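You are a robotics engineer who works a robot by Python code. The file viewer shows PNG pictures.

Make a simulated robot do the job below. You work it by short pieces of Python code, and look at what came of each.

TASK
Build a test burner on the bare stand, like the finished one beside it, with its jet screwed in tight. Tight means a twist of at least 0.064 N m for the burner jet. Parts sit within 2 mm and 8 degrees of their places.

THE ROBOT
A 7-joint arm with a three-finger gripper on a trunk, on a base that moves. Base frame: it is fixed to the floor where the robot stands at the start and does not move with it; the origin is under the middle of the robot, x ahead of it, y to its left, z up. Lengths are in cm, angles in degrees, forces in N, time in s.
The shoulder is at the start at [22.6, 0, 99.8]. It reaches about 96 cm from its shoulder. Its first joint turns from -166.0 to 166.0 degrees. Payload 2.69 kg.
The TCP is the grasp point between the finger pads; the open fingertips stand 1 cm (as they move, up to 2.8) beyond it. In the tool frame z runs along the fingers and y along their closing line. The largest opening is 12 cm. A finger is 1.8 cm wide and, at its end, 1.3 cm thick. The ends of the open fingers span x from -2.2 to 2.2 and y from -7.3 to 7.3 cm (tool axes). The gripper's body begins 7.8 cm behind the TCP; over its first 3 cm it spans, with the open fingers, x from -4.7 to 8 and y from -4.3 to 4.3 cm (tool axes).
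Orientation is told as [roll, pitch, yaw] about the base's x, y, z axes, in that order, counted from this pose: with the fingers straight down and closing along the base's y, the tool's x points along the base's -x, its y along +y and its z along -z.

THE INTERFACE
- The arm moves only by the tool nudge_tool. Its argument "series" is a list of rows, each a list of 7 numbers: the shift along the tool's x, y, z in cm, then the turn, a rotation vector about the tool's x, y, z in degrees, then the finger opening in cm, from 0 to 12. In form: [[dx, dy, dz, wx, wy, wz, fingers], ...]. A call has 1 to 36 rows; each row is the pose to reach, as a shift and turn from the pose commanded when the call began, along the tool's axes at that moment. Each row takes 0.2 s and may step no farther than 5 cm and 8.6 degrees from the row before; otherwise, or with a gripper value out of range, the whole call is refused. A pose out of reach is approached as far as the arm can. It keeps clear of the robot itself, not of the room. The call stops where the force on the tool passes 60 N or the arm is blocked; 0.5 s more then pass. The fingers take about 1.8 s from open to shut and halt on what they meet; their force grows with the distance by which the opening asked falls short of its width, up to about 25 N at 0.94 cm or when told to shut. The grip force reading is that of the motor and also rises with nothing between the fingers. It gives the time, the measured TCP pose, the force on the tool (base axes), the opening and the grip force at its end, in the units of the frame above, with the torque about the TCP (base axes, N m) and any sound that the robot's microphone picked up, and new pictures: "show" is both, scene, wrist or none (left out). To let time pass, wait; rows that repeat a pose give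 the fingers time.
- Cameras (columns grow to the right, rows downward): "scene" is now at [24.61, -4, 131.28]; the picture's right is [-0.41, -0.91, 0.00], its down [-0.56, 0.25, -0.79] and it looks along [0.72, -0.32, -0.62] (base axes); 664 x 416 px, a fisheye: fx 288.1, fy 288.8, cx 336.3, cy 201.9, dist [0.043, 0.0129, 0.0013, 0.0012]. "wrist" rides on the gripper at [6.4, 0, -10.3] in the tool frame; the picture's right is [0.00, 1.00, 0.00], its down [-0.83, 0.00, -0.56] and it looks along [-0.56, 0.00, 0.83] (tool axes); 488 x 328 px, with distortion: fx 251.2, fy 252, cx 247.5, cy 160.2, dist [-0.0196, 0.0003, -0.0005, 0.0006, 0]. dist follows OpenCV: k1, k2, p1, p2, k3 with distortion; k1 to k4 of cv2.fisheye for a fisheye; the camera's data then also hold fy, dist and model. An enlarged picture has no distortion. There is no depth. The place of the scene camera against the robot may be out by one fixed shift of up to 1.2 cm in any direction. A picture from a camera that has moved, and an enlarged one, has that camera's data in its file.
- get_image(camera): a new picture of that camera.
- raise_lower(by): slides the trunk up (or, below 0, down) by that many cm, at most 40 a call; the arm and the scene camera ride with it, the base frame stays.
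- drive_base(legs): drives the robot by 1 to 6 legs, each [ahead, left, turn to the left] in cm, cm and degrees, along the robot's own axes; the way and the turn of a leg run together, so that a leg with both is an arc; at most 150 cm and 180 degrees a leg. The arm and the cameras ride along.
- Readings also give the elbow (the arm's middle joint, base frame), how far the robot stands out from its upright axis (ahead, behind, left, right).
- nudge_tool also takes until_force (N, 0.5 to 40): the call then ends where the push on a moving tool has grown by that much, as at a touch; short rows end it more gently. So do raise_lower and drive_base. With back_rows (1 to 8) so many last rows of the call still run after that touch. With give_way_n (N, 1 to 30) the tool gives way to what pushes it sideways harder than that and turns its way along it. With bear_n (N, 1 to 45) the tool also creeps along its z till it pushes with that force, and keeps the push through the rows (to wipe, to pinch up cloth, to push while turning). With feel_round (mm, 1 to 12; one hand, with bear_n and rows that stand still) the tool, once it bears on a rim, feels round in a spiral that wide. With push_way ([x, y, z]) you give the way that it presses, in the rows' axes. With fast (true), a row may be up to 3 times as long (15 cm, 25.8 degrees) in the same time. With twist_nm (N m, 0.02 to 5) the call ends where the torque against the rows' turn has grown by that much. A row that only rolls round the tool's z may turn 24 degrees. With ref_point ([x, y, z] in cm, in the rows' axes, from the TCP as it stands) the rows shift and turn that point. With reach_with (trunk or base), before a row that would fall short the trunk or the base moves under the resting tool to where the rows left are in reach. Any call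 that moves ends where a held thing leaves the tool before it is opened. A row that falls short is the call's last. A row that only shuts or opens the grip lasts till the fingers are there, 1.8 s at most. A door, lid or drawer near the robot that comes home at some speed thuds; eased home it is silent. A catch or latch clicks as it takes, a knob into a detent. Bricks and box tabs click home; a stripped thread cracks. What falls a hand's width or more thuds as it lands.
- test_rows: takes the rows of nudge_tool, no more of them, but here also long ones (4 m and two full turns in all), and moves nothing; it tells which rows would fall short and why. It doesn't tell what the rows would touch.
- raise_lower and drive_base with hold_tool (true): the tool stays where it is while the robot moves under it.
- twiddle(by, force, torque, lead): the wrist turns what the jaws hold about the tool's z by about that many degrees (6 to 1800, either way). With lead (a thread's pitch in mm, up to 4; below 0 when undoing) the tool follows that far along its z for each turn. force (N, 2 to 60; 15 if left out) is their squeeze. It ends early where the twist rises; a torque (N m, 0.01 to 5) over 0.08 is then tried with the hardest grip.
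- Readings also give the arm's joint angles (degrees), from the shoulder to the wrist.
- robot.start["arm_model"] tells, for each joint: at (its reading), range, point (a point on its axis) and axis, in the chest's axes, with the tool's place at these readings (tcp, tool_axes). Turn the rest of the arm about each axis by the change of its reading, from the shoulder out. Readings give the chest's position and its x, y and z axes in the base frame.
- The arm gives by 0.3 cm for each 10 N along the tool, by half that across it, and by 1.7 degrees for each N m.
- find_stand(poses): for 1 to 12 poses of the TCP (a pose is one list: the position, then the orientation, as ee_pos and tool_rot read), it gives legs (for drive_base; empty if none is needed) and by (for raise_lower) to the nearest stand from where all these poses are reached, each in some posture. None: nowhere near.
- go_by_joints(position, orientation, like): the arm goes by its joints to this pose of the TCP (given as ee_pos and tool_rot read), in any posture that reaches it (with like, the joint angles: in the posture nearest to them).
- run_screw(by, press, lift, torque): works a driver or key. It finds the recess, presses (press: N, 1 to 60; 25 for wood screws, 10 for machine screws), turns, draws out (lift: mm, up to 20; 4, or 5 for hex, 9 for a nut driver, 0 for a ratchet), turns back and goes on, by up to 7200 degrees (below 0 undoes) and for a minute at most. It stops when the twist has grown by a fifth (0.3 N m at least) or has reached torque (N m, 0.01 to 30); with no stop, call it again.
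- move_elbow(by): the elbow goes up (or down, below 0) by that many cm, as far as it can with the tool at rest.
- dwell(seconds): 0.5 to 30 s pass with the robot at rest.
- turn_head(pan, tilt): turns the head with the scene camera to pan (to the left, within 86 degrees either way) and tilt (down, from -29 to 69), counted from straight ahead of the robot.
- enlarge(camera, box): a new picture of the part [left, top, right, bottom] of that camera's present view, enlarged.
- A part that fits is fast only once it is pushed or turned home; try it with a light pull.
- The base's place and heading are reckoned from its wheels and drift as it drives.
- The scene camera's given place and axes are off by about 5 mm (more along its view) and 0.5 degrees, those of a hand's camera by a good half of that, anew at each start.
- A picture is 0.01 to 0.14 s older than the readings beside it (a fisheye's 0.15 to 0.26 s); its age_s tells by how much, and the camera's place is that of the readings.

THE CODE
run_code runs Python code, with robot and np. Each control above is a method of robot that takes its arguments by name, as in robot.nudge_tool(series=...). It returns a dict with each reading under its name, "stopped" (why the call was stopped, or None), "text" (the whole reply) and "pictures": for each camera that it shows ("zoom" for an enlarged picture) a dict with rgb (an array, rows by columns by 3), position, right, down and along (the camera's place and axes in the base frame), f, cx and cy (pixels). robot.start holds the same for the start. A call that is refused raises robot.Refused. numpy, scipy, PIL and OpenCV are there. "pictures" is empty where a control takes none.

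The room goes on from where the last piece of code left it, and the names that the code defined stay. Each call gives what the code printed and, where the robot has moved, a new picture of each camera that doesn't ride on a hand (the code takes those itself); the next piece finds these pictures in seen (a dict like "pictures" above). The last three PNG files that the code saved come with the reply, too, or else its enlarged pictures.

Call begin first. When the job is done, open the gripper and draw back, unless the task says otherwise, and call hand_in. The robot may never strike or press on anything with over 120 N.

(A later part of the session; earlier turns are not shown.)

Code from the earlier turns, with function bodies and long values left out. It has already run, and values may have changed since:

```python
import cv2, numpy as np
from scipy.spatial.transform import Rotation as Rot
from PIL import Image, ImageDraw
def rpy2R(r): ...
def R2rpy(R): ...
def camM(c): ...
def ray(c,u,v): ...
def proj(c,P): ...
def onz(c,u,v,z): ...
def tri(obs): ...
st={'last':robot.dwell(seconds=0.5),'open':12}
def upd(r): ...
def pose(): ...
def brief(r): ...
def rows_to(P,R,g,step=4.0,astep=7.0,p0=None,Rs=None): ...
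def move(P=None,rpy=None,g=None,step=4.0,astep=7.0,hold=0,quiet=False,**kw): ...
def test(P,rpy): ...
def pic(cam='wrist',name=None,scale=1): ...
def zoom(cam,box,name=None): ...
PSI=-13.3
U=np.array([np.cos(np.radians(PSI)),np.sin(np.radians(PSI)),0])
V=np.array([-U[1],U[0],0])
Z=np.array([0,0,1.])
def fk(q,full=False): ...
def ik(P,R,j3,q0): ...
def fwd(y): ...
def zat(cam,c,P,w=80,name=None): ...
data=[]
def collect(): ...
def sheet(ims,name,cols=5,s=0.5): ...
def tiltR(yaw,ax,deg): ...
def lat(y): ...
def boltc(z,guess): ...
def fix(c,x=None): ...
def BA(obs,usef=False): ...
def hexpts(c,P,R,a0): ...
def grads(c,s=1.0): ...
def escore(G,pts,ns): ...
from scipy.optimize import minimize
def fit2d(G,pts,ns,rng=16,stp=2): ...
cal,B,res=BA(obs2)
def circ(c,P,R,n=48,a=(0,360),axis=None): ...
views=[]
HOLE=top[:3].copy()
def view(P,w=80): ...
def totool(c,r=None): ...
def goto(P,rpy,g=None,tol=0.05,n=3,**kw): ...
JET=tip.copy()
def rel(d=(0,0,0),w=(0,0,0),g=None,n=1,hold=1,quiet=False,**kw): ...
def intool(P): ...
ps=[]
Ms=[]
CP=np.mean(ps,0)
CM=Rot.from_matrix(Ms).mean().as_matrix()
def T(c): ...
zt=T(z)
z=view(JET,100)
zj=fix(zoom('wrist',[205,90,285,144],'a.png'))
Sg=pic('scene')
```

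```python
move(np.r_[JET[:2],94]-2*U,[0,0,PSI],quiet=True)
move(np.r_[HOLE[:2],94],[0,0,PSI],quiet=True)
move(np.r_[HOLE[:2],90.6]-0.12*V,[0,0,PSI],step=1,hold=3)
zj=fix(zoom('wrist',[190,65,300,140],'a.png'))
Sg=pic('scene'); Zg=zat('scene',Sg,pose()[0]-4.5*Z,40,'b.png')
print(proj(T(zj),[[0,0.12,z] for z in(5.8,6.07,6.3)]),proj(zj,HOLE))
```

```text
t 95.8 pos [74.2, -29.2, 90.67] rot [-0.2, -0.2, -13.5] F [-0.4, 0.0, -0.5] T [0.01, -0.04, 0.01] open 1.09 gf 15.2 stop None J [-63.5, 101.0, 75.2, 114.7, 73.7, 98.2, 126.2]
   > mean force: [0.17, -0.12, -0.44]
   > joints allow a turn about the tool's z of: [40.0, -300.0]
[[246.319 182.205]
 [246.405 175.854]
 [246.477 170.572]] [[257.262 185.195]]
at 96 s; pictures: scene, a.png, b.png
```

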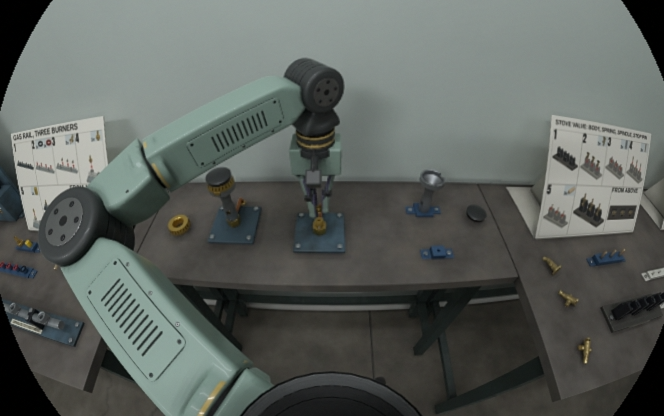

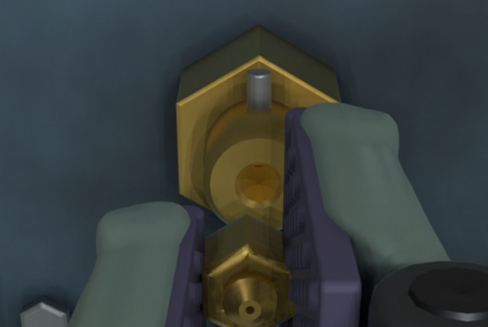

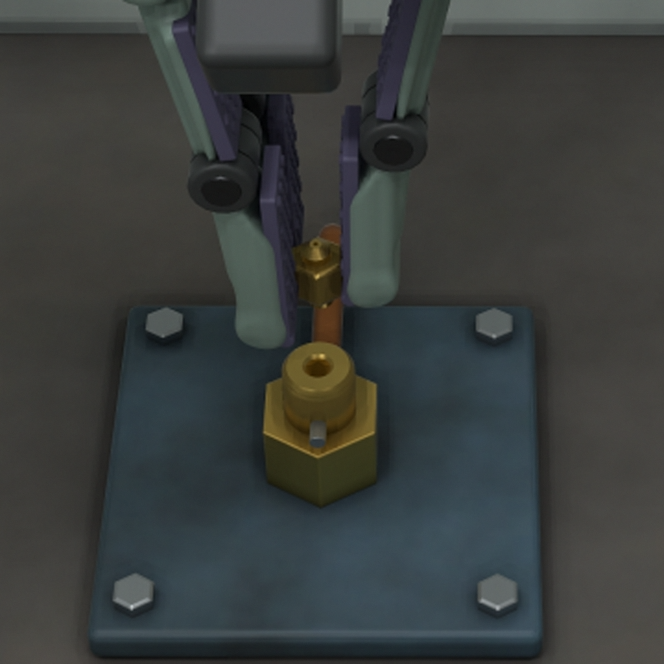

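```python
def holeview(name=None,hz=None):
    z=fix(zoom('wrist',[200,65,290,125],name)); zt=T(z); G=grads(z)
    if hz is None: hz=pose()[0][2]-HOLE[2]
    def sc(x):
        P=np.r_[x[:2],hz]
        p1,n1=circ(zt,P,0.385,32); p2,n2=circ(zt,P,0.787,40,a=(-140,60))
        return escore(G,np.r_[p1,p2],np.r_[n1,n2])
    best=max((sc([a,b]),a,b) for a in np.arange(-.5,.51,.03) for b in np.arange(-.5,.51,.03))
    s=minimize(lambda x:-sc(x),best[1:],method='Nelder-Mead',options=dict(initial_simplex=np.array(best[1:])+np.array([[0,0],[.02,0],[0,.02]])))
    im=z['rgb'].copy()
    for R in(.385,.787):
        for p in circ(zt,np.r_[s.x,hz],R,24)[0]: cv2.circle(im,tuple(np.round(p).astype(int)),1,(255,0,0),-1)
    return s.x,im,z
ims=[];hv=[]
x,im,z=holeview();print(x);ims.append(im);hv.append((x,st['last']))
for i in range(3):
    rel(w=[0,0,-90],n=6,hold=3)
    x,im,z=holeview();print(x,rpy2R(st['last']['tool_rot'])[:2,:2]@x);ims.append(im);hv.append((x,st['last']))
sheet(ims,'a.png',cols=2,s=1)
```

```text
[-0.187  0.319]
t 97.7 pos [74.19, -29.3, 90.78] rot [-0.2, 0.1, 76.5] F [0.3, 0.1, -0.2] T [0.01, -0.03, -0.01] open 1.09 gf 14.6 stop None J [-65.2, 109.5, 79.8, 114.4, 68.2, 90.6, 39.2]
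   > mean force: [0.05, -0.16, -0.08]
   > joints allow a turn about the tool's z of: [130.0, -210.0]
[-0.358 -0.049] [0.131 0.337]
t 99.6 pos [74.2, -29.3, 90.79] rot [0.0, 0.2, 166.4] F [0.1, 0.0, 0.0] T [0.03, 0.0, 0.02] open 1.09 gf 15.2 stop None J [-65.3, 110.6, 80.6, 114.4, 67.7, 89.5, -50.5]
   > mean force: [-0.28, -0.17, 0.1]
   > joints allow a turn about the tool's z of: [230.0, -120.0]
[ 0.065 -0.211] [0.113 0.19 ]
t 101.5 pos [74.39, -29.22, 90.5] rot [0.4, -0.1, -103.7] F [0.2, -0.3, -0.5] T [0.0, 0.0, 0.05] open 1.09 gf 14.9 stop None J [-65.0, 108.1, 79.3, 114.6, 69.4, 91.4, -141.3]
   > mean force: [-0.04, 0.21, 0.13]
   > joints allow a turn about the tool's z of: [320.0, -30.0]
[0.316 0.173] [0.242 0.266]
at 102 s; pictures: scene, a.png
```

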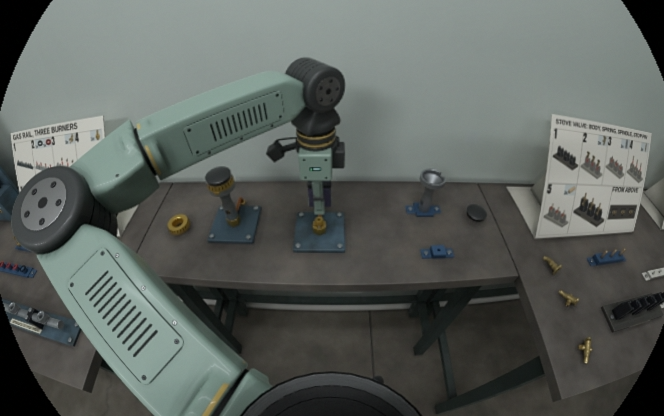

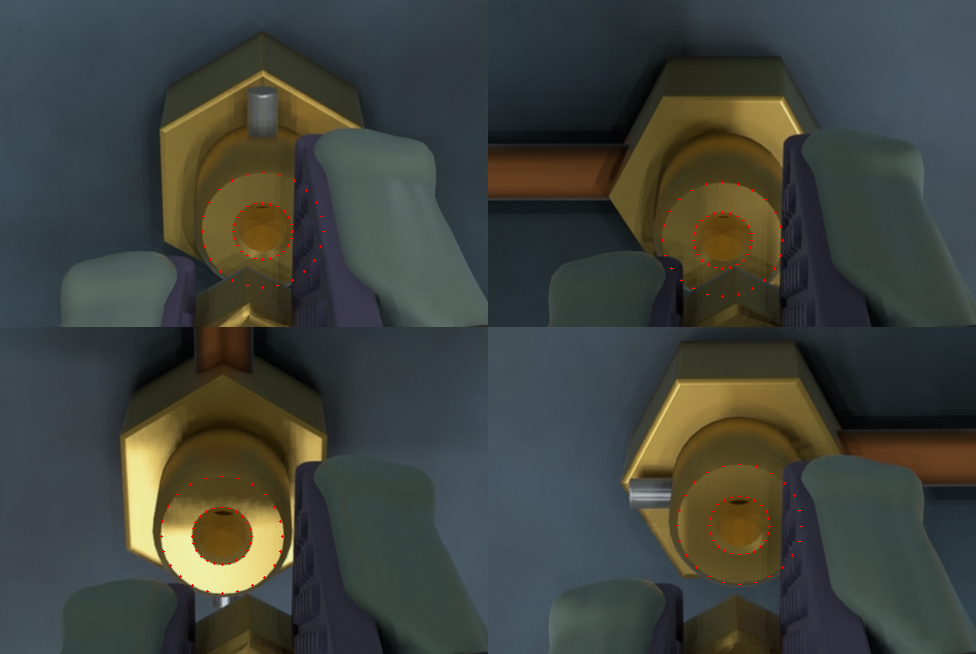

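```python
rel([0.32,0.06,0],w=[0,0,-15],n=2,hold=3)
x,im,z=holeview();print(x)
Image.fromarray(im).save('a.png')
```

```text
t 102.6 pos [74.34, -28.82, 90.55] rot [0.3, -0.1, -88.6] F [-0.7, 0.4, 0.2] T [0.03, 0.05, 0.01] open 1.09 gf 14.6 stop None J [-65.6, 110.2, 80.7, 114.4, 68.1, 89.5, -155.1]
   > mean force: [0.24, 0.06, -0.32]
   > joints allow a turn about the tool's z of: [330.0, -20.0]
[-0.034  0.121]
at 103 s; pictures: scene, a.png
```

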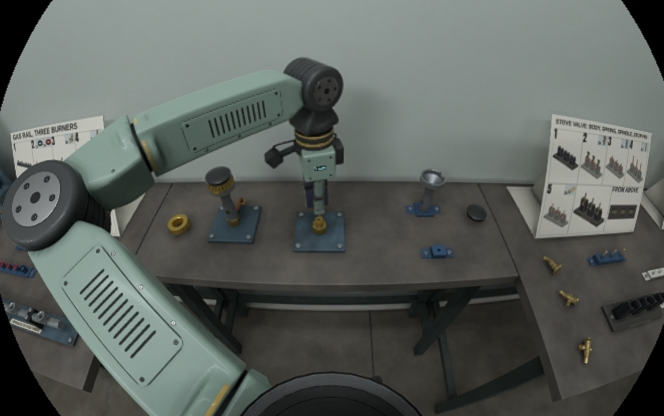

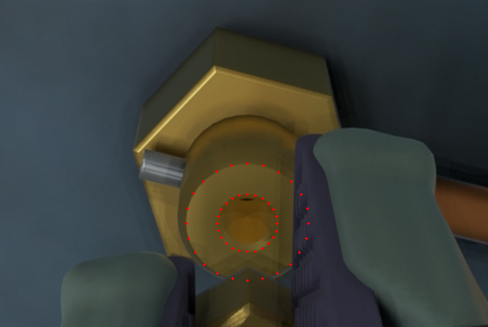

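```python
rel([0,0,1.6],n=4,hold=2,until_force=3)
zj=fix(zoom('wrist',[200,75,290,135],'a.png'))
rel([0,0,1.6],n=20,hold=1,until_force=3)
r=upd(robot.dwell(seconds=1));brief(r)
zj=fix(zoom('wrist',[200,85,290,145],'b.png'))
Sg=pic('scene'); Zg=zat('scene',Sg,HOLE,40,'c.png')
```

```text
t 104.0 pos [74.45, -28.91, 88.83] rot [0.3, -0.1, -88.6] F [-0.1, -0.3, -1.1] T [-0.03, -0.02, -0.04] open 1.09 gf 14.7 stop None J [-65.6, 109.3, 82.4, 115.3, 69.6, 88.1, -155.4]
   > mean force: [0.31, 0.18, 0.06]
   > joints allow a turn about the tool's z of: [330.0, -20.0]
t 107.7 pos [74.37, -28.93, 87.96] rot [0.4, 0.0, -88.6] F [-0.1, -0.5, -0.8] T [-0.01, -0.04, 0.0] open 1.09 gf 14.5 stop stopped in row 16: the force on the tool changed by as much as was asked; the commanded pose now lies on the row's line, as far along as the tool got J [-65.5, 108.8, 83.4, 116.0, 70.6, 87.2, -155.8]
   > joints allow a turn about the tool's z of: [330.0, -20.0]
   > stopped in row 16: the force on the tool changed by as much as was asked; the commanded pose now lies on the row's line, as far along as the tool got
t 108.7 pos [74.36, -28.93, 87.96] rot [0.4, 0.0, -88.6] F [0.7, 0.9, -0.6] T [0.02, -0.02, -0.01] open 1.09 gf 14.6 stop None J [-65.5, 108.8, 83.4, 116.0, 70.6, 87.2, -155.8]
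   > mean force: [0.23, 0.05, 0.13]
at 109 s; pictures: scene, a.png, b.png, c.png
```

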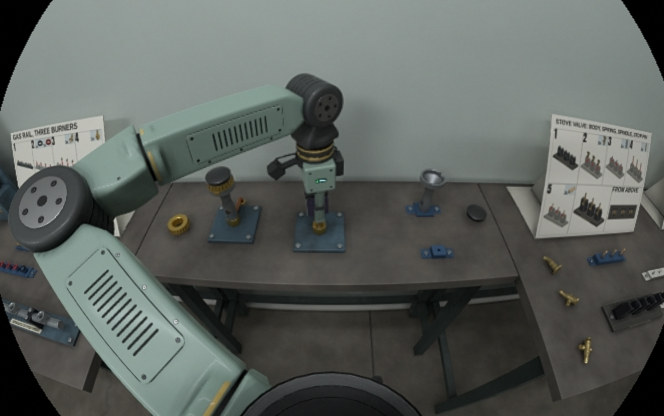

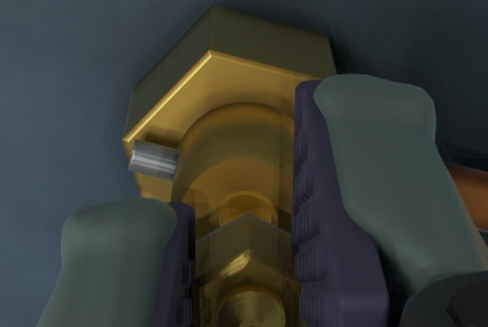

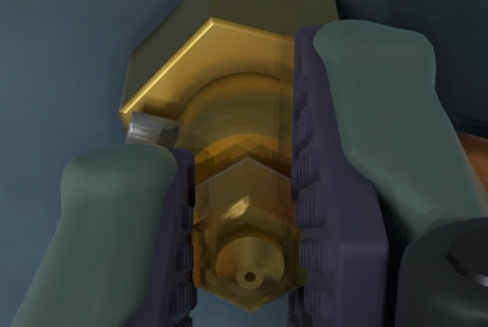

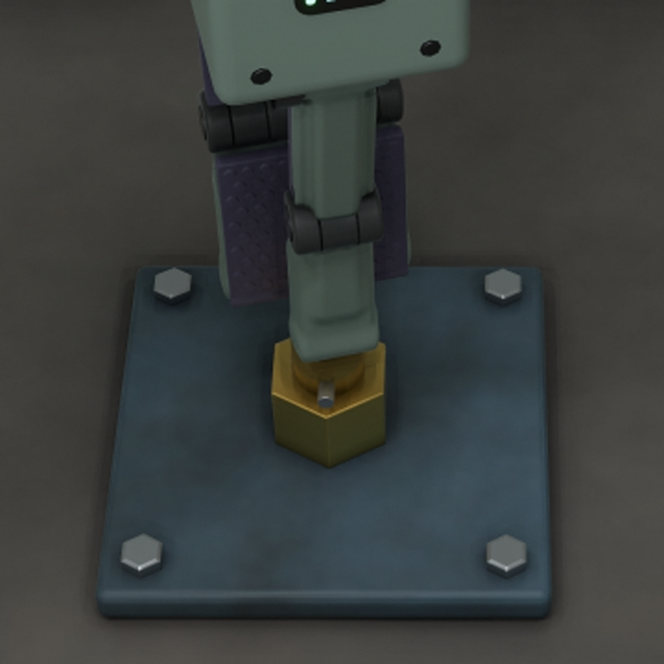

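```python
def hexvis(c,P,R,a0):
    pts,ns=hexpts(c,P,R,a0); 
    return pts,ns
best=max((np.mean([escore(G,*hexpts(z,np.r_[HOLE[:2],zz],R,PSI)) for z,G in views]),zz,R) for zz in np.arange(82.2,83.4,.04) for R in np.arange(1.45,1.75,.02)); print(best)
HZ,HR=best[1:]
def standfit(z,guess,rad=0.3):
    # stand pose in the tool frame from the hex top outline
    zt=T(z);G=grads(z);p,R=pose()
    def pts(t):
        vs=np.array([intool(np.r_[HOLE[:2],HZ]+HR*fwd(PSI+60*j))+t for j in range(7)]); q=proj(zt,vs); P=[];N=[]
        for j in range(6):
            d=q[j+1]-q[j]; n=np.array([d[1],-d[0]])/np.linalg.norm(d)
            for s in np.linspace(.1,.9,12): P.append(q[j]+s*d); N.append(n)
        return np.array(P),np.array(N)
    return pts
for a in (fix(zoom('wrist',[205,90,285,144],'a.png')),):
    print(a['f'],a['cx'],a['cy'])
print(onz(T(zj),249.5,277,1.6))
def bolt_tool():
    # tool position from the stand's bolts, in the wrist camera
    c=fix(pic('wrist')); ob=[]
    for i in range(4):
        u,v=proj(c,B[i])[0]
        if not(12<u<476 and 12<v<265): continue
        z=fix(zat('wrist',c,B[i],80)); G=grads(z)
        p1,n1=hexpts(z,B[i]-0.03*Z,0.565,PSI);p2,n2=hexpts(z,B[i]+0.02*Z,0.47,PSI)
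        o,sc=fit2d(G,np.r_[p1,p2],np.r_[n1,n2],rng=24,stp=3)
        ob.append((i,z,proj(z,B[i])[0]+o,sc))
    print([(o[0],round(o[3],2)) for o in ob])
    return c,ob
c,ob=bolt_tool(); Image.fromarray(c['rgb']).resize((976,656)).save('b.png')
```

```text
(np.float64(0.38162490621365497), np.float64(82.92000000000012), np.float64(1.61))
1522.999989289614 259.2 425.1
[-0.027  0.171  1.6  ]
[(0, np.float64(0.39)), (1, np.float64(0.36)), (2, np.float64(0.43)), (3, np.float64(0.2))]
at 109 s; pictures: a.png, b.png
```

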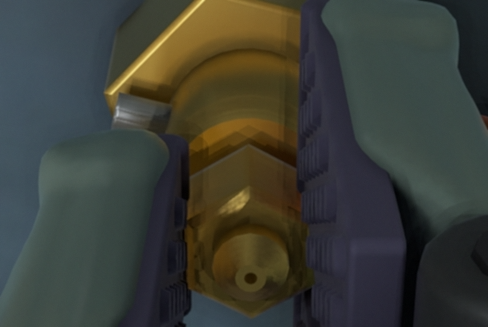

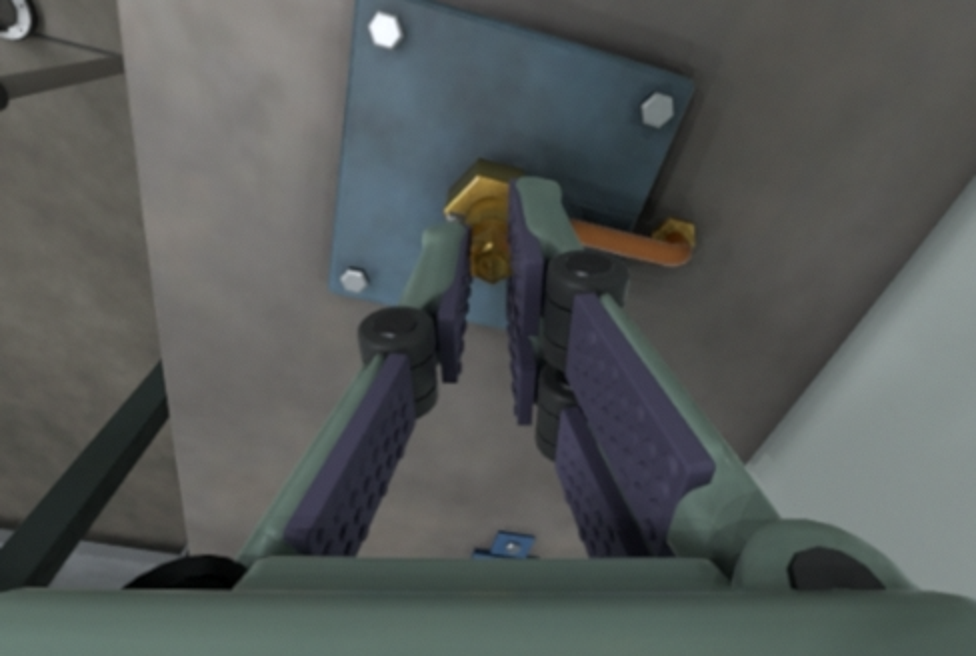

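```python
Zs0=zat('scene',Sg,HOLE,40)
rows=[[0,0,0,0,0,0,0.5]]*3+[[0,0,0,0,0,10.5*i,0.5] for i in range(1,11)]+[[0,0,0,0,0,105,0.5]]*2
r=upd(robot.nudge_tool(series=rows,bear_n=4,twist_nm=0.1,ref_point=[0,0.05,3]));brief(r)
zj=fix(zoom('wrist',[205,90,285,144],'a.png'))
Sg=pic('scene'); Zg=zat('scene',Sg,HOLE,40,'c.png')
```

```text
t 111.9 pos [74.4, -28.79, 87.81] rot [0.3, 0.4, 166.6] F [2.3, -1.3, 2.3] T [0.01, -0.07, 0.0] open 1.05 gf 14.1 stop None J [-64.0, 99.3, 77.9, 115.8, 76.4, 96.2, -53.4]
   > mean force: [2.73, -0.55, 3.72]
   > joints allow a turn about the tool's z of: [220.0, -120.0]
at 112 s; pictures: scene, a.png, c.png
```

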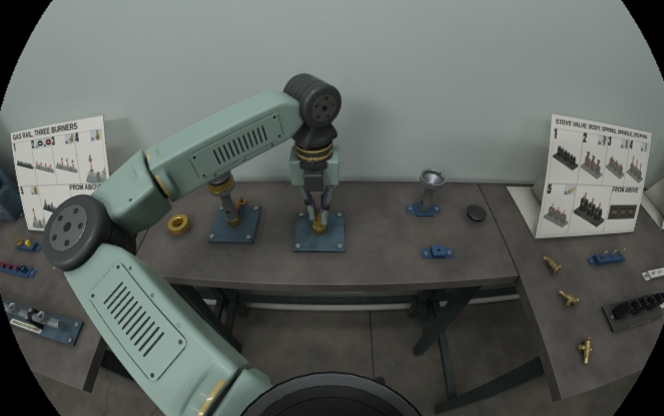

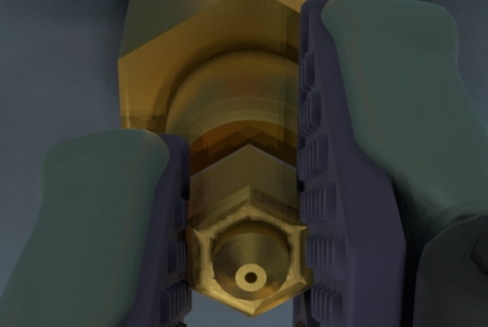

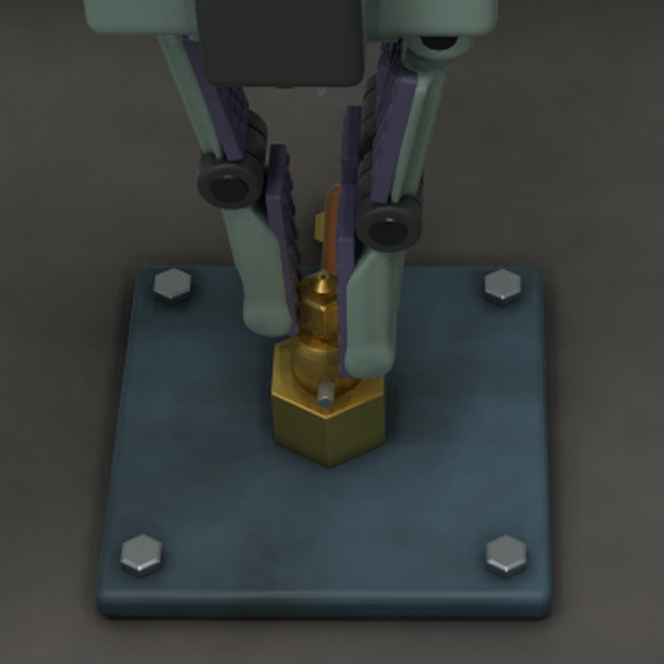

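```python
rows=[[0,0,0,0,0,10.5*i,0.5] for i in range(1,21)]+[[0,0,0,0,0,210,0.5]]*2
r=upd(robot.nudge_tool(series=rows,bear_n=4,twist_nm=0.1,ref_point=[0,0.03,3]));brief(r)
zj=fix(zoom('wrist',[205,90,285,144],'a.png'))
r=rel([0,0,-0.3],n=6,hold=4)
zj=fix(zoom('wrist',[205,90,285,144],'b.png'))
Sg=pic('scene'); Zg=zat('scene',Sg,HOLE,40,'c.png')
```

```text
t 116.5 pos [74.32, -29.02, 87.9] rot [-0.3, -0.4, -43.5] F [-0.1, -3.0, 4.9] T [-0.05, 0.01, 0.0] open 1.05 gf 14.0 stop None J [-60.7, 88.2, 71.0, 115.7, 83.1, 107.5, 154.5]
   > mean force: [-0.11, -2.0, 3.39]
   > joints allow a turn about the tool's z of: [10.0, -330.0]
t 118.6 pos [74.33, -29.02, 87.9] rot [-0.3, -0.1, -43.6] F [-0.7, -3.5, -1.9] T [-0.07, 0.0, 0.0] open 1.05 gf 14.6 stop None J [-62.7, 95.0, 75.2, 115.5, 78.7, 100.8, 155.6]
   > mean force: [-0.19, -2.46, -2.13]
   > joints allow a turn about the tool's z of: [10.0, -330.0]
at 119 s; pictures: scene, a.png, b.png, c.png
```

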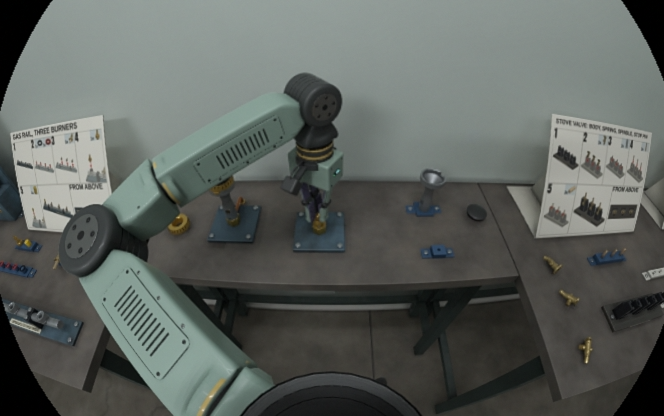

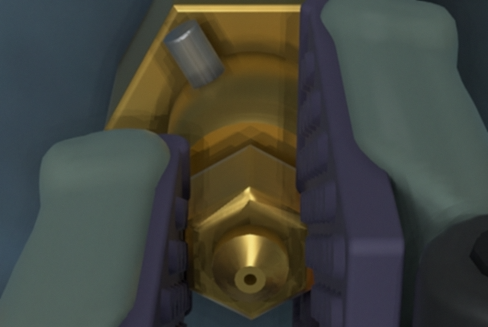

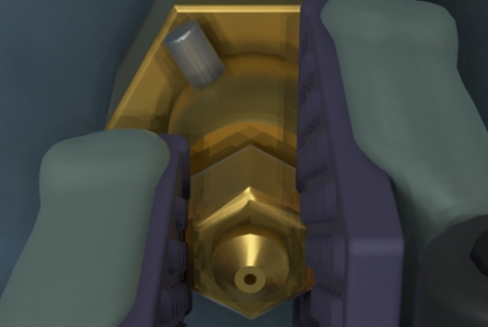

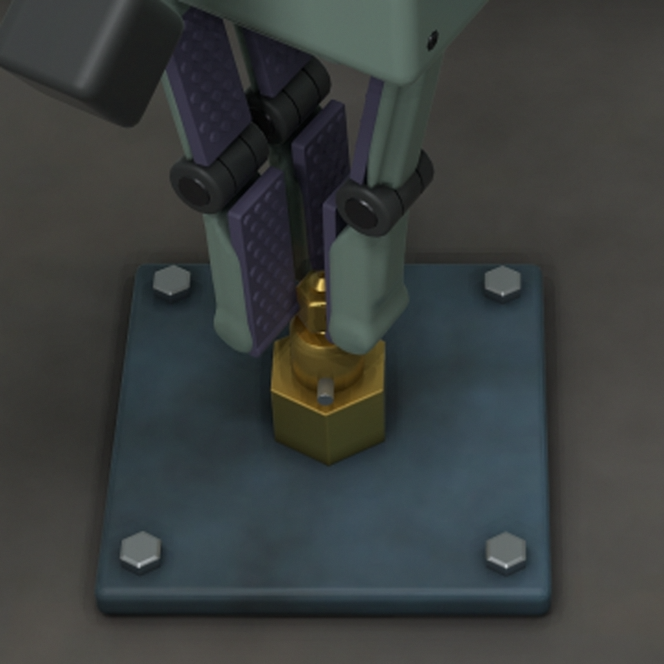

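```python
import re
def meanF(r):
    m=re.search(r'mean force: \[([^\]]*)\]',r['text']); return np.array(eval(m.group(1))) if m else np.array(r['wrist_force'])
def relw(dw,**kw):
    return rel(pose()[1].T@np.array(dw,float),**kw)
def relieve(n=1):
    for i in range(n):
        F=meanF(upd(robot.dwell(seconds=0.8)))
        r=relw(F*[0.015,0.015,0.03],hold=3,quiet=True)
    print('F before',F,'after',meanF(r))
r=rel([0,0,-0.12],n=3,hold=4)
zj=fix(zoom('wrist',[205,90,285,144],'b.png'))
relieve(2)
```

```text
t 120.1 pos [74.33, -29.02, 87.9] rot [-0.3, -0.1, -43.6] F [-1.3, -2.1, -4.8] T [-0.07, -0.01, 0.02] open 1.05 gf 14.9 stop None J [-62.7, 95.0, 75.2, 115.5, 78.6, 100.8, 155.6]
   > mean force: [-0.6, -2.36, -3.8]
   > joints allow a turn about the tool's z of: [10.0, -330.0]
F before [-0.35 -2.92 -1.59] after [-0.55 -0.62 -1.93]
at 124 s; pictures: scene, b.png
```

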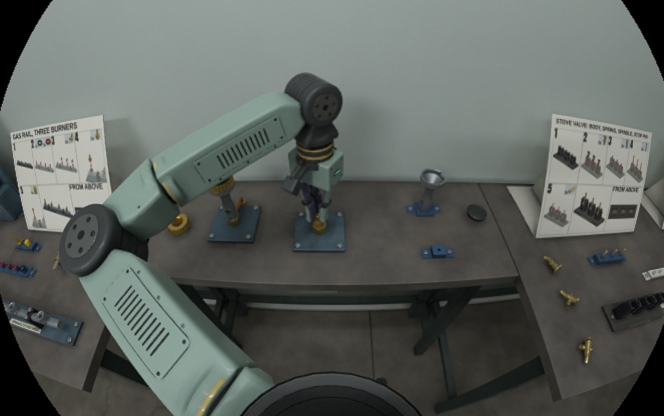

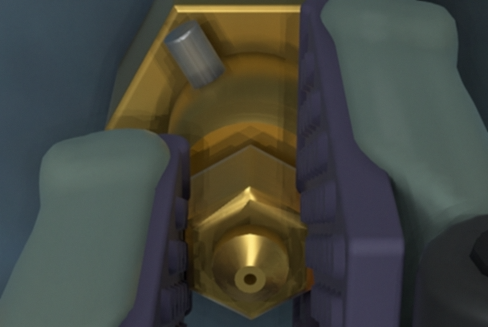

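```python
rel([0,0,0.05],hold=1,quiet=True)
rel(g=2.4,hold=2,quiet=True)
rel(w=[0,0,-300],n=15,hold=3)
zj=fix(zoom('wrist',[205,90,285,144],'a.png'))
Sg=pic('scene'); Zg=zat('scene',Sg,HOLE,40,'c.png')
```

```text
t 128.7 pos [74.31, -29.04, 87.94] rot [0.4, 0.1, -103.5] F [0.5, 0.2, 0.6] T [0.02, 0.03, 0.01] open 2.39 gf 0.1 stop None J [-65.1, 107.4, 82.6, 115.9, 71.5, 88.7, -141.6]
   > mean force: [-0.13, 0.5, 0.69]
   > joints allow a turn about the tool's z of: [310.0, -30.0]
at 129 s; pictures: scene, a.png, c.png
```

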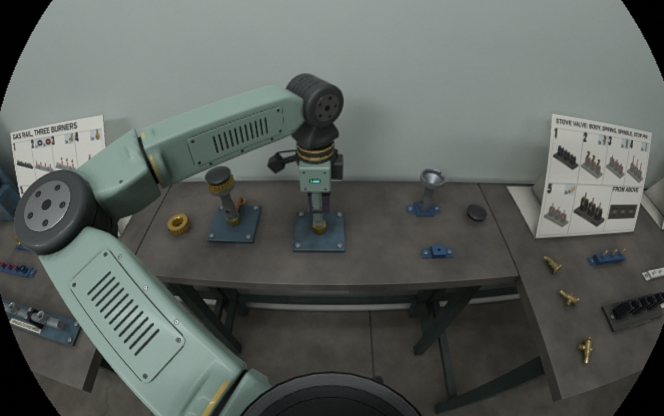

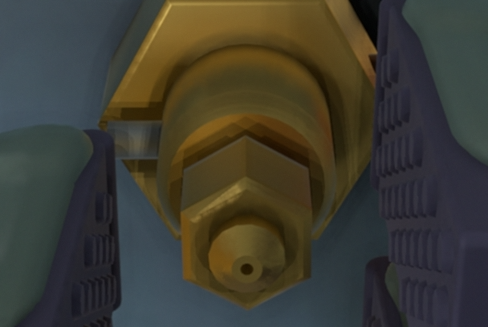

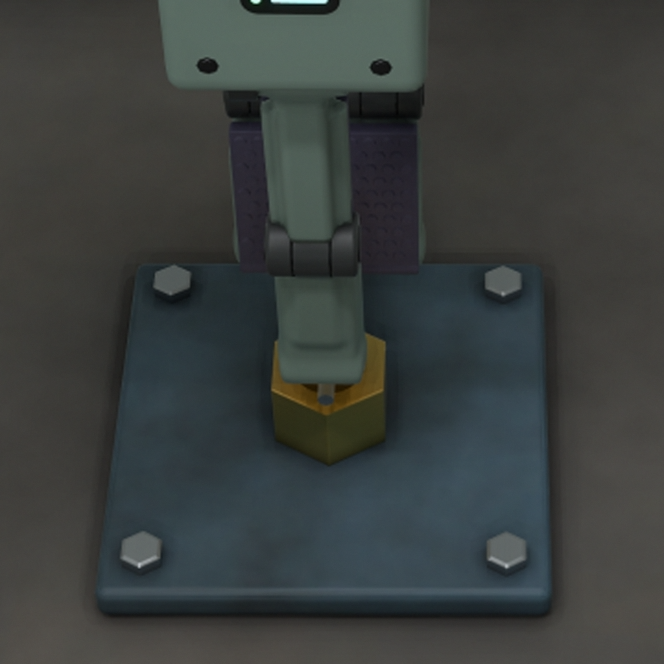

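```python
def stroke(ang=300,stepdeg=10,g=0.7,tw=0.06):
    rel(g=g,hold=2,quiet=True)
    n=int(round(ang/stepdeg))
    y0=st['last']['joint angles'][6]
    rows=[[0,0,0,0,0,stepdeg*i,g] for i in range(1,n+1)]; rows+=[rows[-1]]*2
    r=upd(robot.nudge_tool(series=rows,bear_n=2,twist_nm=tw,ref_point=[0,0.03,3]));brief(r)
    return r
r=stroke()
zj=fix(zoom('wrist',[205,90,285,144],'a.png'))
```

```text
t 136.5 pos [74.37, -29.05, 87.77] rot [0.4, -0.4, -44.0] F [3.4, 0.1, 1.9] T [0.0, -0.07, 0.01] open 1.23 gf 10.3 stop None J [-60.7, 88.3, 71.0, 116.1, 83.6, 107.5, 154.6]
   > mean force: [2.79, -0.05, 2.25]
   > joints allow a turn about the tool's z of: [10.0, -330.0]
at 137 s; pictures: scene, a.png
```

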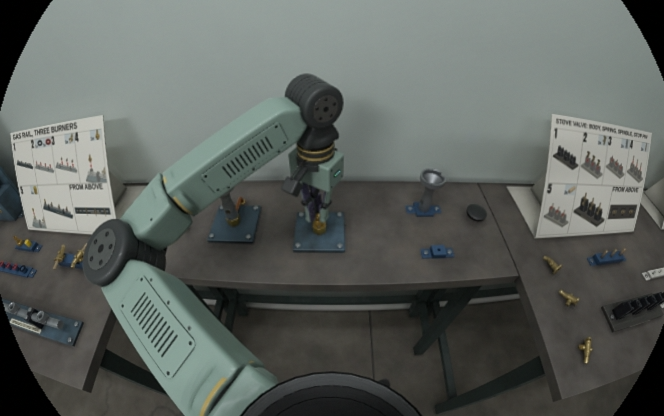

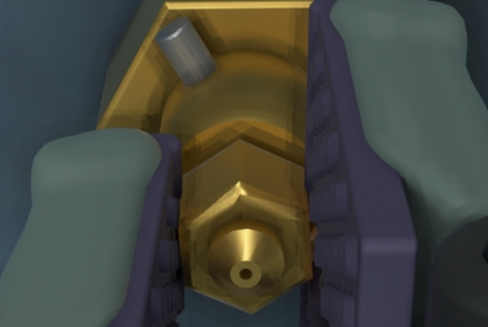

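```python
def back(ang=300):
    relieve(1)
    rel(g=2.4,hold=2,quiet=True)
    rel(w=[0,0,-ang],n=int(np.ceil(ang/20)),hold=3,quiet=True)
back(303)
zj=fix(zoom('wrist',[205,90,285,144],'a.png'))
r=stroke(g=0.6)
zj=fix(zoom('wrist',[205,90,285,144],'b.png'))
```

```text
F before [3.05 0.06 2.35] after [0.83 0.7  1.08]
t 151.9 pos [74.48, -28.96, 87.71] rot [0.3, -0.3, -40.6] F [0.7, 3.5, 3.6] T [0.04, -0.03, -0.01] open 1.22 gf 14.6 stop None J [-60.7, 88.8, 71.5, 115.8, 83.3, 107.1, 151.4]
   > mean force: [1.17, 2.53, 1.67]
   > joints allow a turn about the tool's z of: [20.0, -330.0]
at 152 s; pictures: scene, a.png, b.png
```

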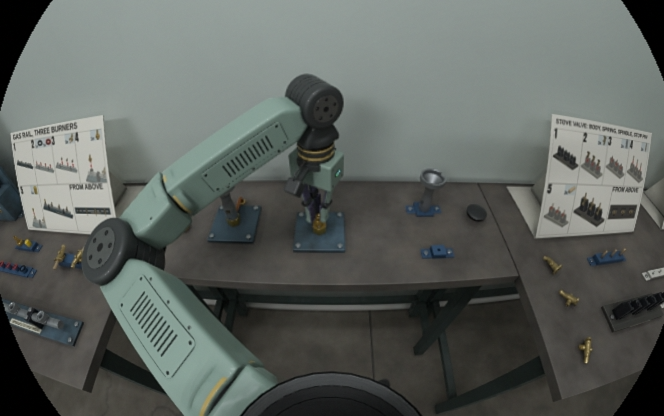

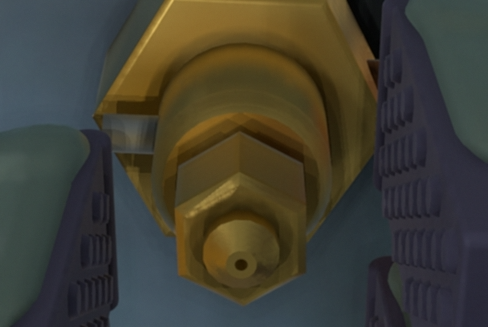

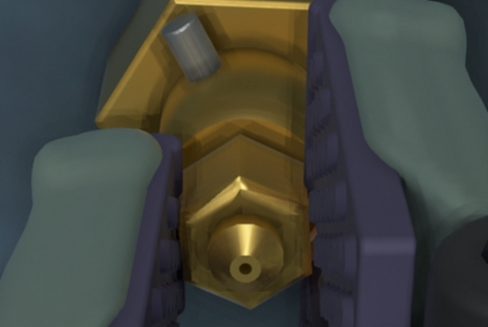

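```python
back(300)
rel([0,0,0.1],hold=1,quiet=True)
zj=fix(zoom('wrist',[205,90,285,144],'a.png'))
r=stroke(g=0.6)
zj=fix(zoom('wrist',[205,90,285,144],'b.png'))
```

```text
F before [0.63 2.38 2.99] after [3.39 0.72 0.61]
t 166.6 pos [74.5, -29.03, 87.47] rot [0.1, -0.2, -40.6] F [-0.1, 1.4, 3.1] T [0.02, 0.01, 0.02] open 1.18 gf 13.9 stop None J [-61.3, 89.6, 72.9, 116.0, 82.8, 105.4, 151.6]
   > mean force: [0.24, 0.96, 2.34]
   > joints allow a turn about the tool's z of: [20.0, -330.0]
at 167 s; pictures: scene, a.png, b.png
```

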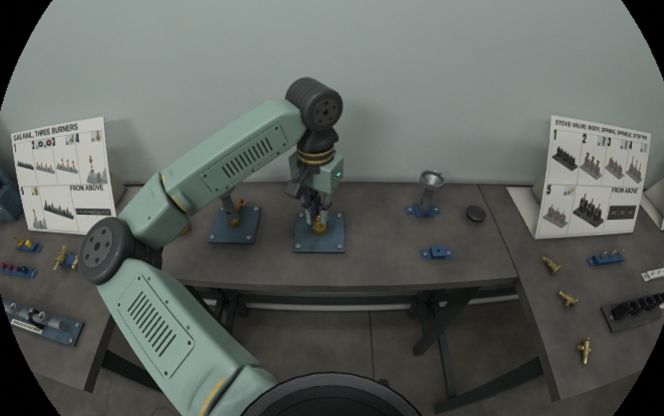

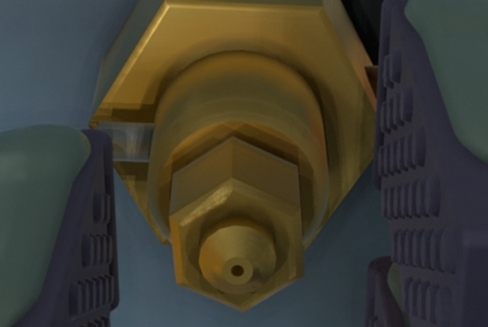

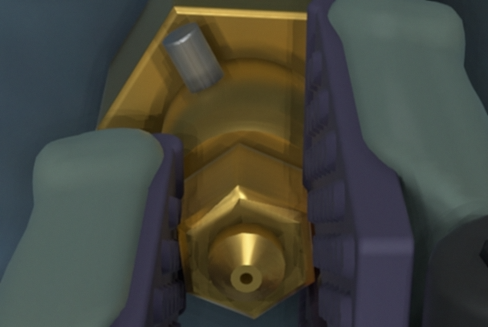

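```python
back(302)
zj=fix(zoom('wrist',[205,90,285,144],'a.png'))
r=stroke(ang=150,stepdeg=5,g=0.6)
if not r['stopped']: r=stroke(ang=150,stepdeg=5,g=0.6)
zj=fix(zoom('wrist',[205,90,285,144],'b.png'))
```

```text
F before [0.46 0.84 2.5 ] after [0.28 0.19 1.2 ]
t 181.1 pos [74.47, -28.85, 87.39] rot [-0.1, -0.1, 111.6] F [-4.4, 4.2, 1.5] T [0.05, 0.06, 0.03] open 1.19 gf 12.3 stop None J [-63.3, 97.6, 78.3, 115.8, 78.0, 97.2, 1.2]
   > mean force: [-2.89, 2.6, 1.16]
   > joints allow a turn about the tool's z of: [170.0, -180.0]
t 185.7 pos [74.44, -29.13, 87.32] rot [0.1, -0.1, 32.7] F [0.1, 0.5, -0.8] T [0.02, -0.01, -0.04] open 1.18 gf 11.6 stop stopped in row 17: the torque grew by the amount asked; the commanded pose is now the measured one J [-62.2, 93.2, 75.5, 115.9, 80.8, 101.6, 78.8]
   > joints allow a turn about the tool's z of: [90.0, -260.0]
   > stopped in row 17: the torque grew by the amount asked; the commanded pose is now the measured one
at 186 s; pictures: scene, a.png, b.png
```

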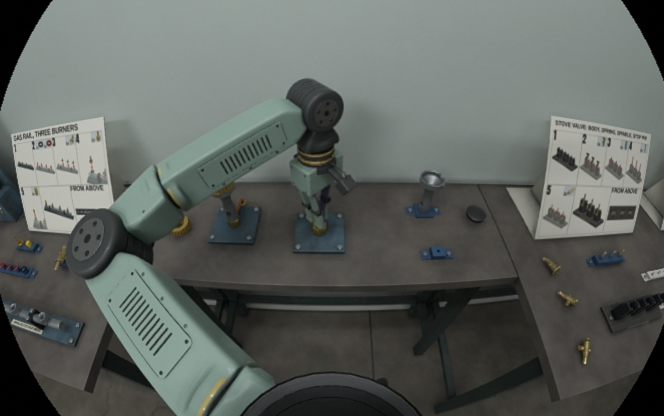

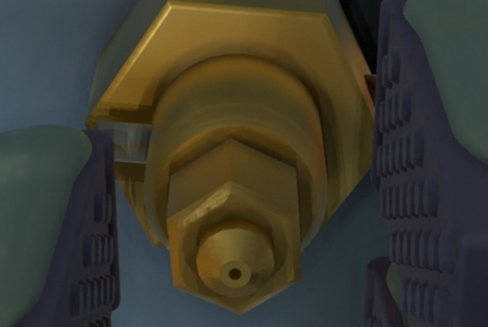

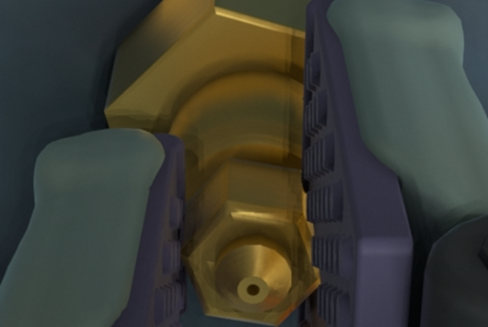

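```python
def avgT(n=12):
    Ts=[];Fs=[]
    for i in range(n):
        r=upd(robot.dwell(seconds=0.5)); Ts.append(r['ft_torque']);Fs.append(meanF(r))
    print('T',np.mean(Ts,0),'+-',np.std(Ts,0)/np.sqrt(n),'F',np.mean(Fs,0),'open',r['opening'],r['grip_force']); return np.mean(Ts,0)
avgT()
rel(g=2.4,hold=2,quiet=True)
T0=avgT(16)
zj=fix(zoom('wrist',[205,95,285,149],'a.png'))
Sg=pic('scene'); Zg=zat('scene',Sg,HOLE,30,'c.png')
```

```text
T [ 0.008 -0.    -0.027] +- [0.004 0.006 0.005] F [ 0.217 -0.126  0.013] open 1.18 11.7
T [ 0.004 -0.003 -0.004] +- [0.005 0.005 0.005] F [ 0.064 -0.068  0.018] open 2.4 0.1
at 201 s; pictures: scene, a.png, c.png
```

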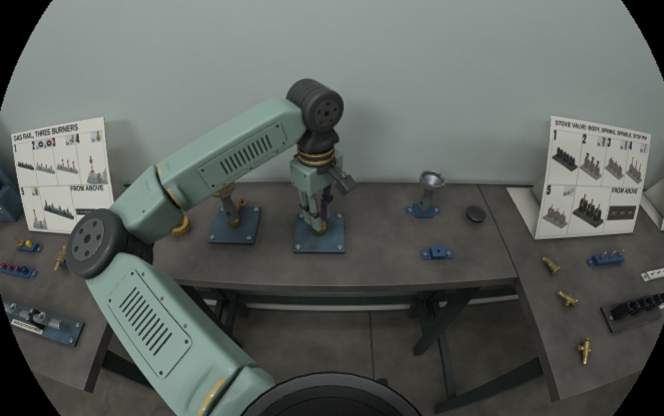

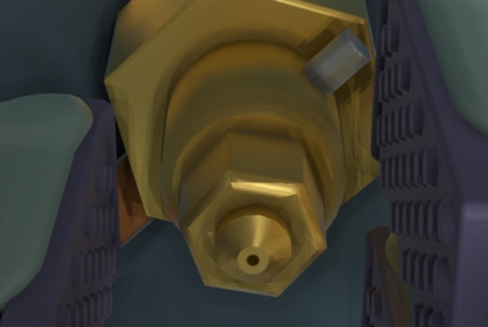

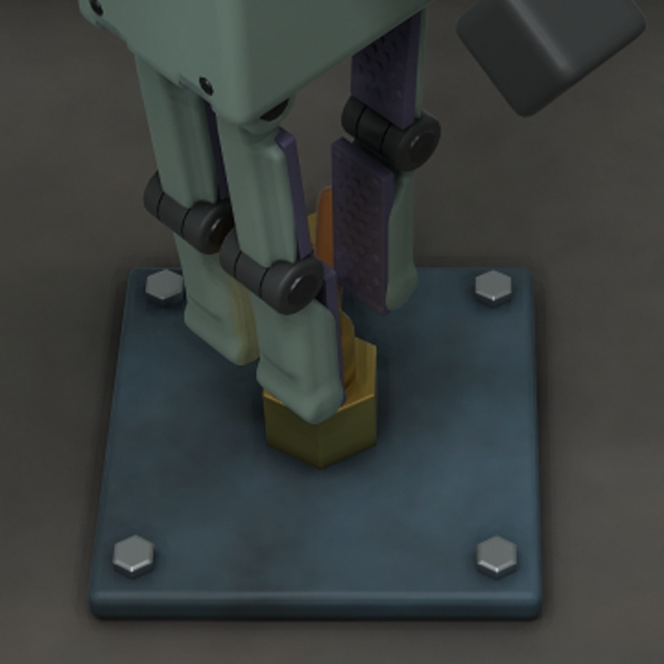

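```python
def jetfit(z,zz=None,name=None):
    zt=T(z);G=grads(z)
    def sc(x): return escore(G,*hexpts(zt,np.array([x[0],x[1],zz]),0.69,x[2]))
    best=max((sc([a,b,c]),a,b,c) for a in np.arange(-.3,.31,.04) for b in np.arange(-.2,.41,.04) for c in np.arange(-30,30,4))
    s=minimize(lambda x:-sc(x),best[1:],method='Nelder-Mead',options=dict(initial_simplex=np.array(best[1:])+np.r_[np.zeros((1,3)),np.diag([.02,.02,2])]))
    im=z['rgb'].copy()
    for p in hexpts(zt,np.array([s.x[0],s.x[1],zz]),0.69,s.x[2])[0]: cv2.circle(im,tuple(np.round(p).astype(int)),1,(255,0,0),-1)
    if name: Image.fromarray(im).save(name)
    return s.x
x=jetfit(zj,1.9,'a.png');print(x)
a=x[2] if x[2]<15 else x[2]-60
rel([0,0,-0.12],w=[0,0,a],n=4,hold=3)
zj=fix(zoom('wrist',[205,95,285,149]))
x=jetfit(zj,2.02,'b.png');print(x)
```

```text
[ -0.054   0.189 -18.046]
t 202.3 pos [74.49, -29.12, 87.44] rot [0.3, -0.3, 50.7] F [1.0, -0.3, 0.4] T [0.0, -0.02, 0.01] open 2.4 gf 0.1 stop None J [-63.0, 97.6, 78.2, 115.8, 78.1, 97.5, 61.6]
   > mean force: [-0.02, -0.14, 0.37]
   > joints allow a turn about the tool's z of: [110.0, -240.0]
[-0.103  0.218 -1.315]
at 202 s; pictures: scene, a.png, b.png
```

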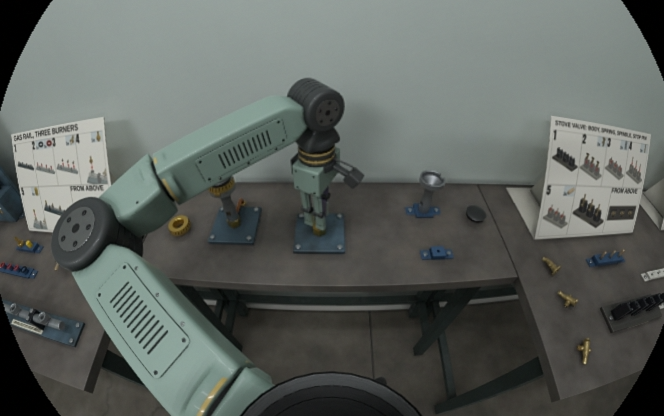

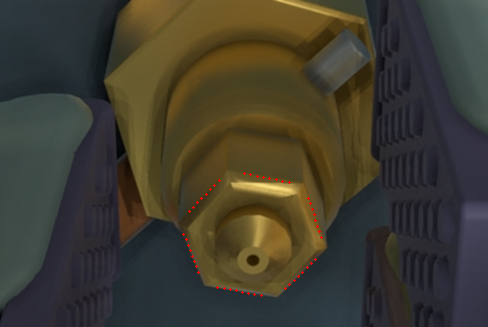

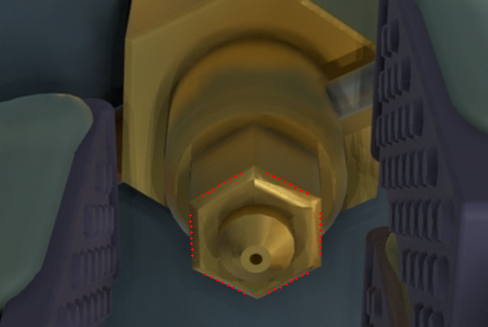

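```python
rel([-0.05,0.07,0],hold=2,quiet=True)
rel(g=0,hold=3)
Tb=avgT(8)
def jetang():
    zj=fix(zoom('wrist',[205,95,285,149])); x=jetfit(zj,2.02,'b.png'); return x
print(jetang())
for i in range(3):
    r=rel(w=[0,0,2],n=2,hold=2,quiet=True)
    t=avgT(8); print(i,st['last']['tool_rot'],jetang())
    if t[2]>0.085: break
```

```text
t 204.4 pos [74.4, -29.06, 87.47] rot [0.1, -0.2, 50.7] F [2.2, -1.6, 0.5] T [-0.05, -0.07, 0.02] open 1.09 gf 24.9 stop None J [-63.2, 97.5, 78.1, 116.0, 78.2, 97.4, 61.7]
   > mean force: [1.46, -1.31, 0.1]
   > joints allow a turn about the tool's z of: [110.0, -240.0]
T [ 0.001 -0.035  0.012] +- [0.01  0.007 0.007] F [ 2.417 -1.996 -0.025] open 1.09 24.8
[-0.061  0.166  2.911]
T [-0.019  0.014 -0.001] +- [0.007 0.007 0.006] F [-0.293  0.446  0.005] open 1.09 24.6
0 [0.0, -0.2, 48.6] [-0.062  0.162  1.572]
T [-0.014  0.005  0.048] +- [0.008 0.008 0.008] F [-0.101 -0.086  0.13 ] open 1.09 24.9
1 [0.0, -0.2, 47.0] [-0.061  0.162  1.436]
T [-0.004  0.004  0.066] +- [0.008 0.005 0.005] F [-0.156 -0.208 -0.072] open 1.09 24.8
2 [0.0, -0.1, 44.8] [-0.06   0.162  1.019]
at 223 s; pictures: scene, b.png
```

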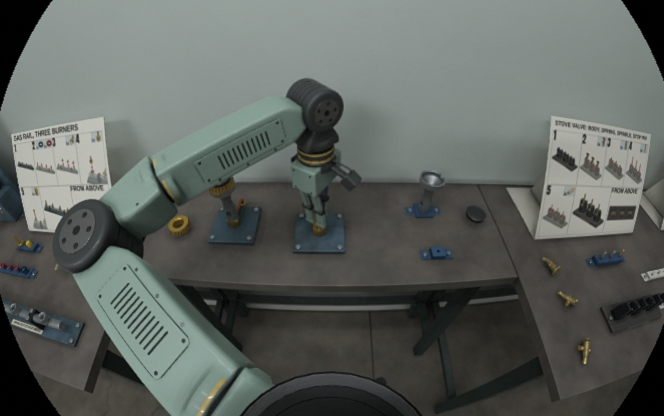

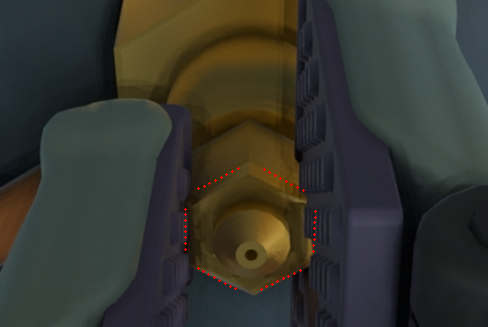

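```python
for i in range(4):
    r=rel(w=[0,0,1.5],n=2,hold=2,quiet=True)
    if 'crack' in r['text']: print(r['text']);break
    t=avgT(12); print(i,st['last']['tool_rot'],jetang())
    if t[2]>0.085: break
```

```text
T [ 0.005 -0.011  0.068] +- [0.006 0.006 0.006] F [-0.127 -0.137 -0.028] open 1.09 25.1
0 [0.0, -0.1, 43.3] [-0.061  0.161  1.524]
T [-0.004 -0.008  0.065] +- [0.005 0.006 0.008] F [-0.059 -0.193 -0.049] open 1.09 24.8
1 [0.0, -0.1, 41.7] [-0.062  0.16   0.667]
T [-0.009 -0.017  0.078] +- [0.006 0.003 0.006] F [-0.047 -0.07   0.041] open 1.09 25.1
2 [0.0, -0.1, 40.6] [-0.064  0.161  0.529]
T [-0.058 -0.     0.073] +- [0.006 0.008 0.006] F [-0.747 -2.615  0.079] open 1.09 25.0
3 [0.2, 0.2, 38.8] [-0.061  0.161  0.56 ]
at 251 s; pictures: scene, b.png
```

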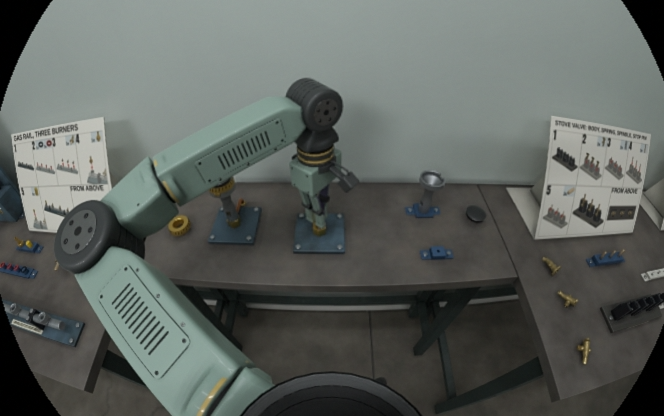

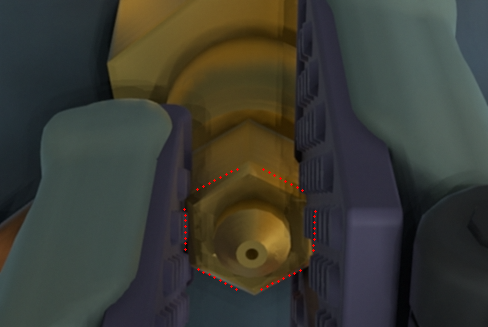

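```python
for i in range(4):
    r=rel(w=[0,0,3],n=3,hold=2,quiet=True)
    if 'crack' in r['text']: print(r['text']);break
    t=avgT(14); print(i,st['last']['tool_rot'],jetang())
    if t[2]>0.088: break
```

```text
T [-0.026  0.009  0.089] +- [0.006 0.005 0.006] F [-1.    -2.701  0.299] open 1.09 24.7
0 [0.1, 0.4, 35.8] [-0.058  0.161  0.242]
at 259 s; pictures: scene, b.png
```

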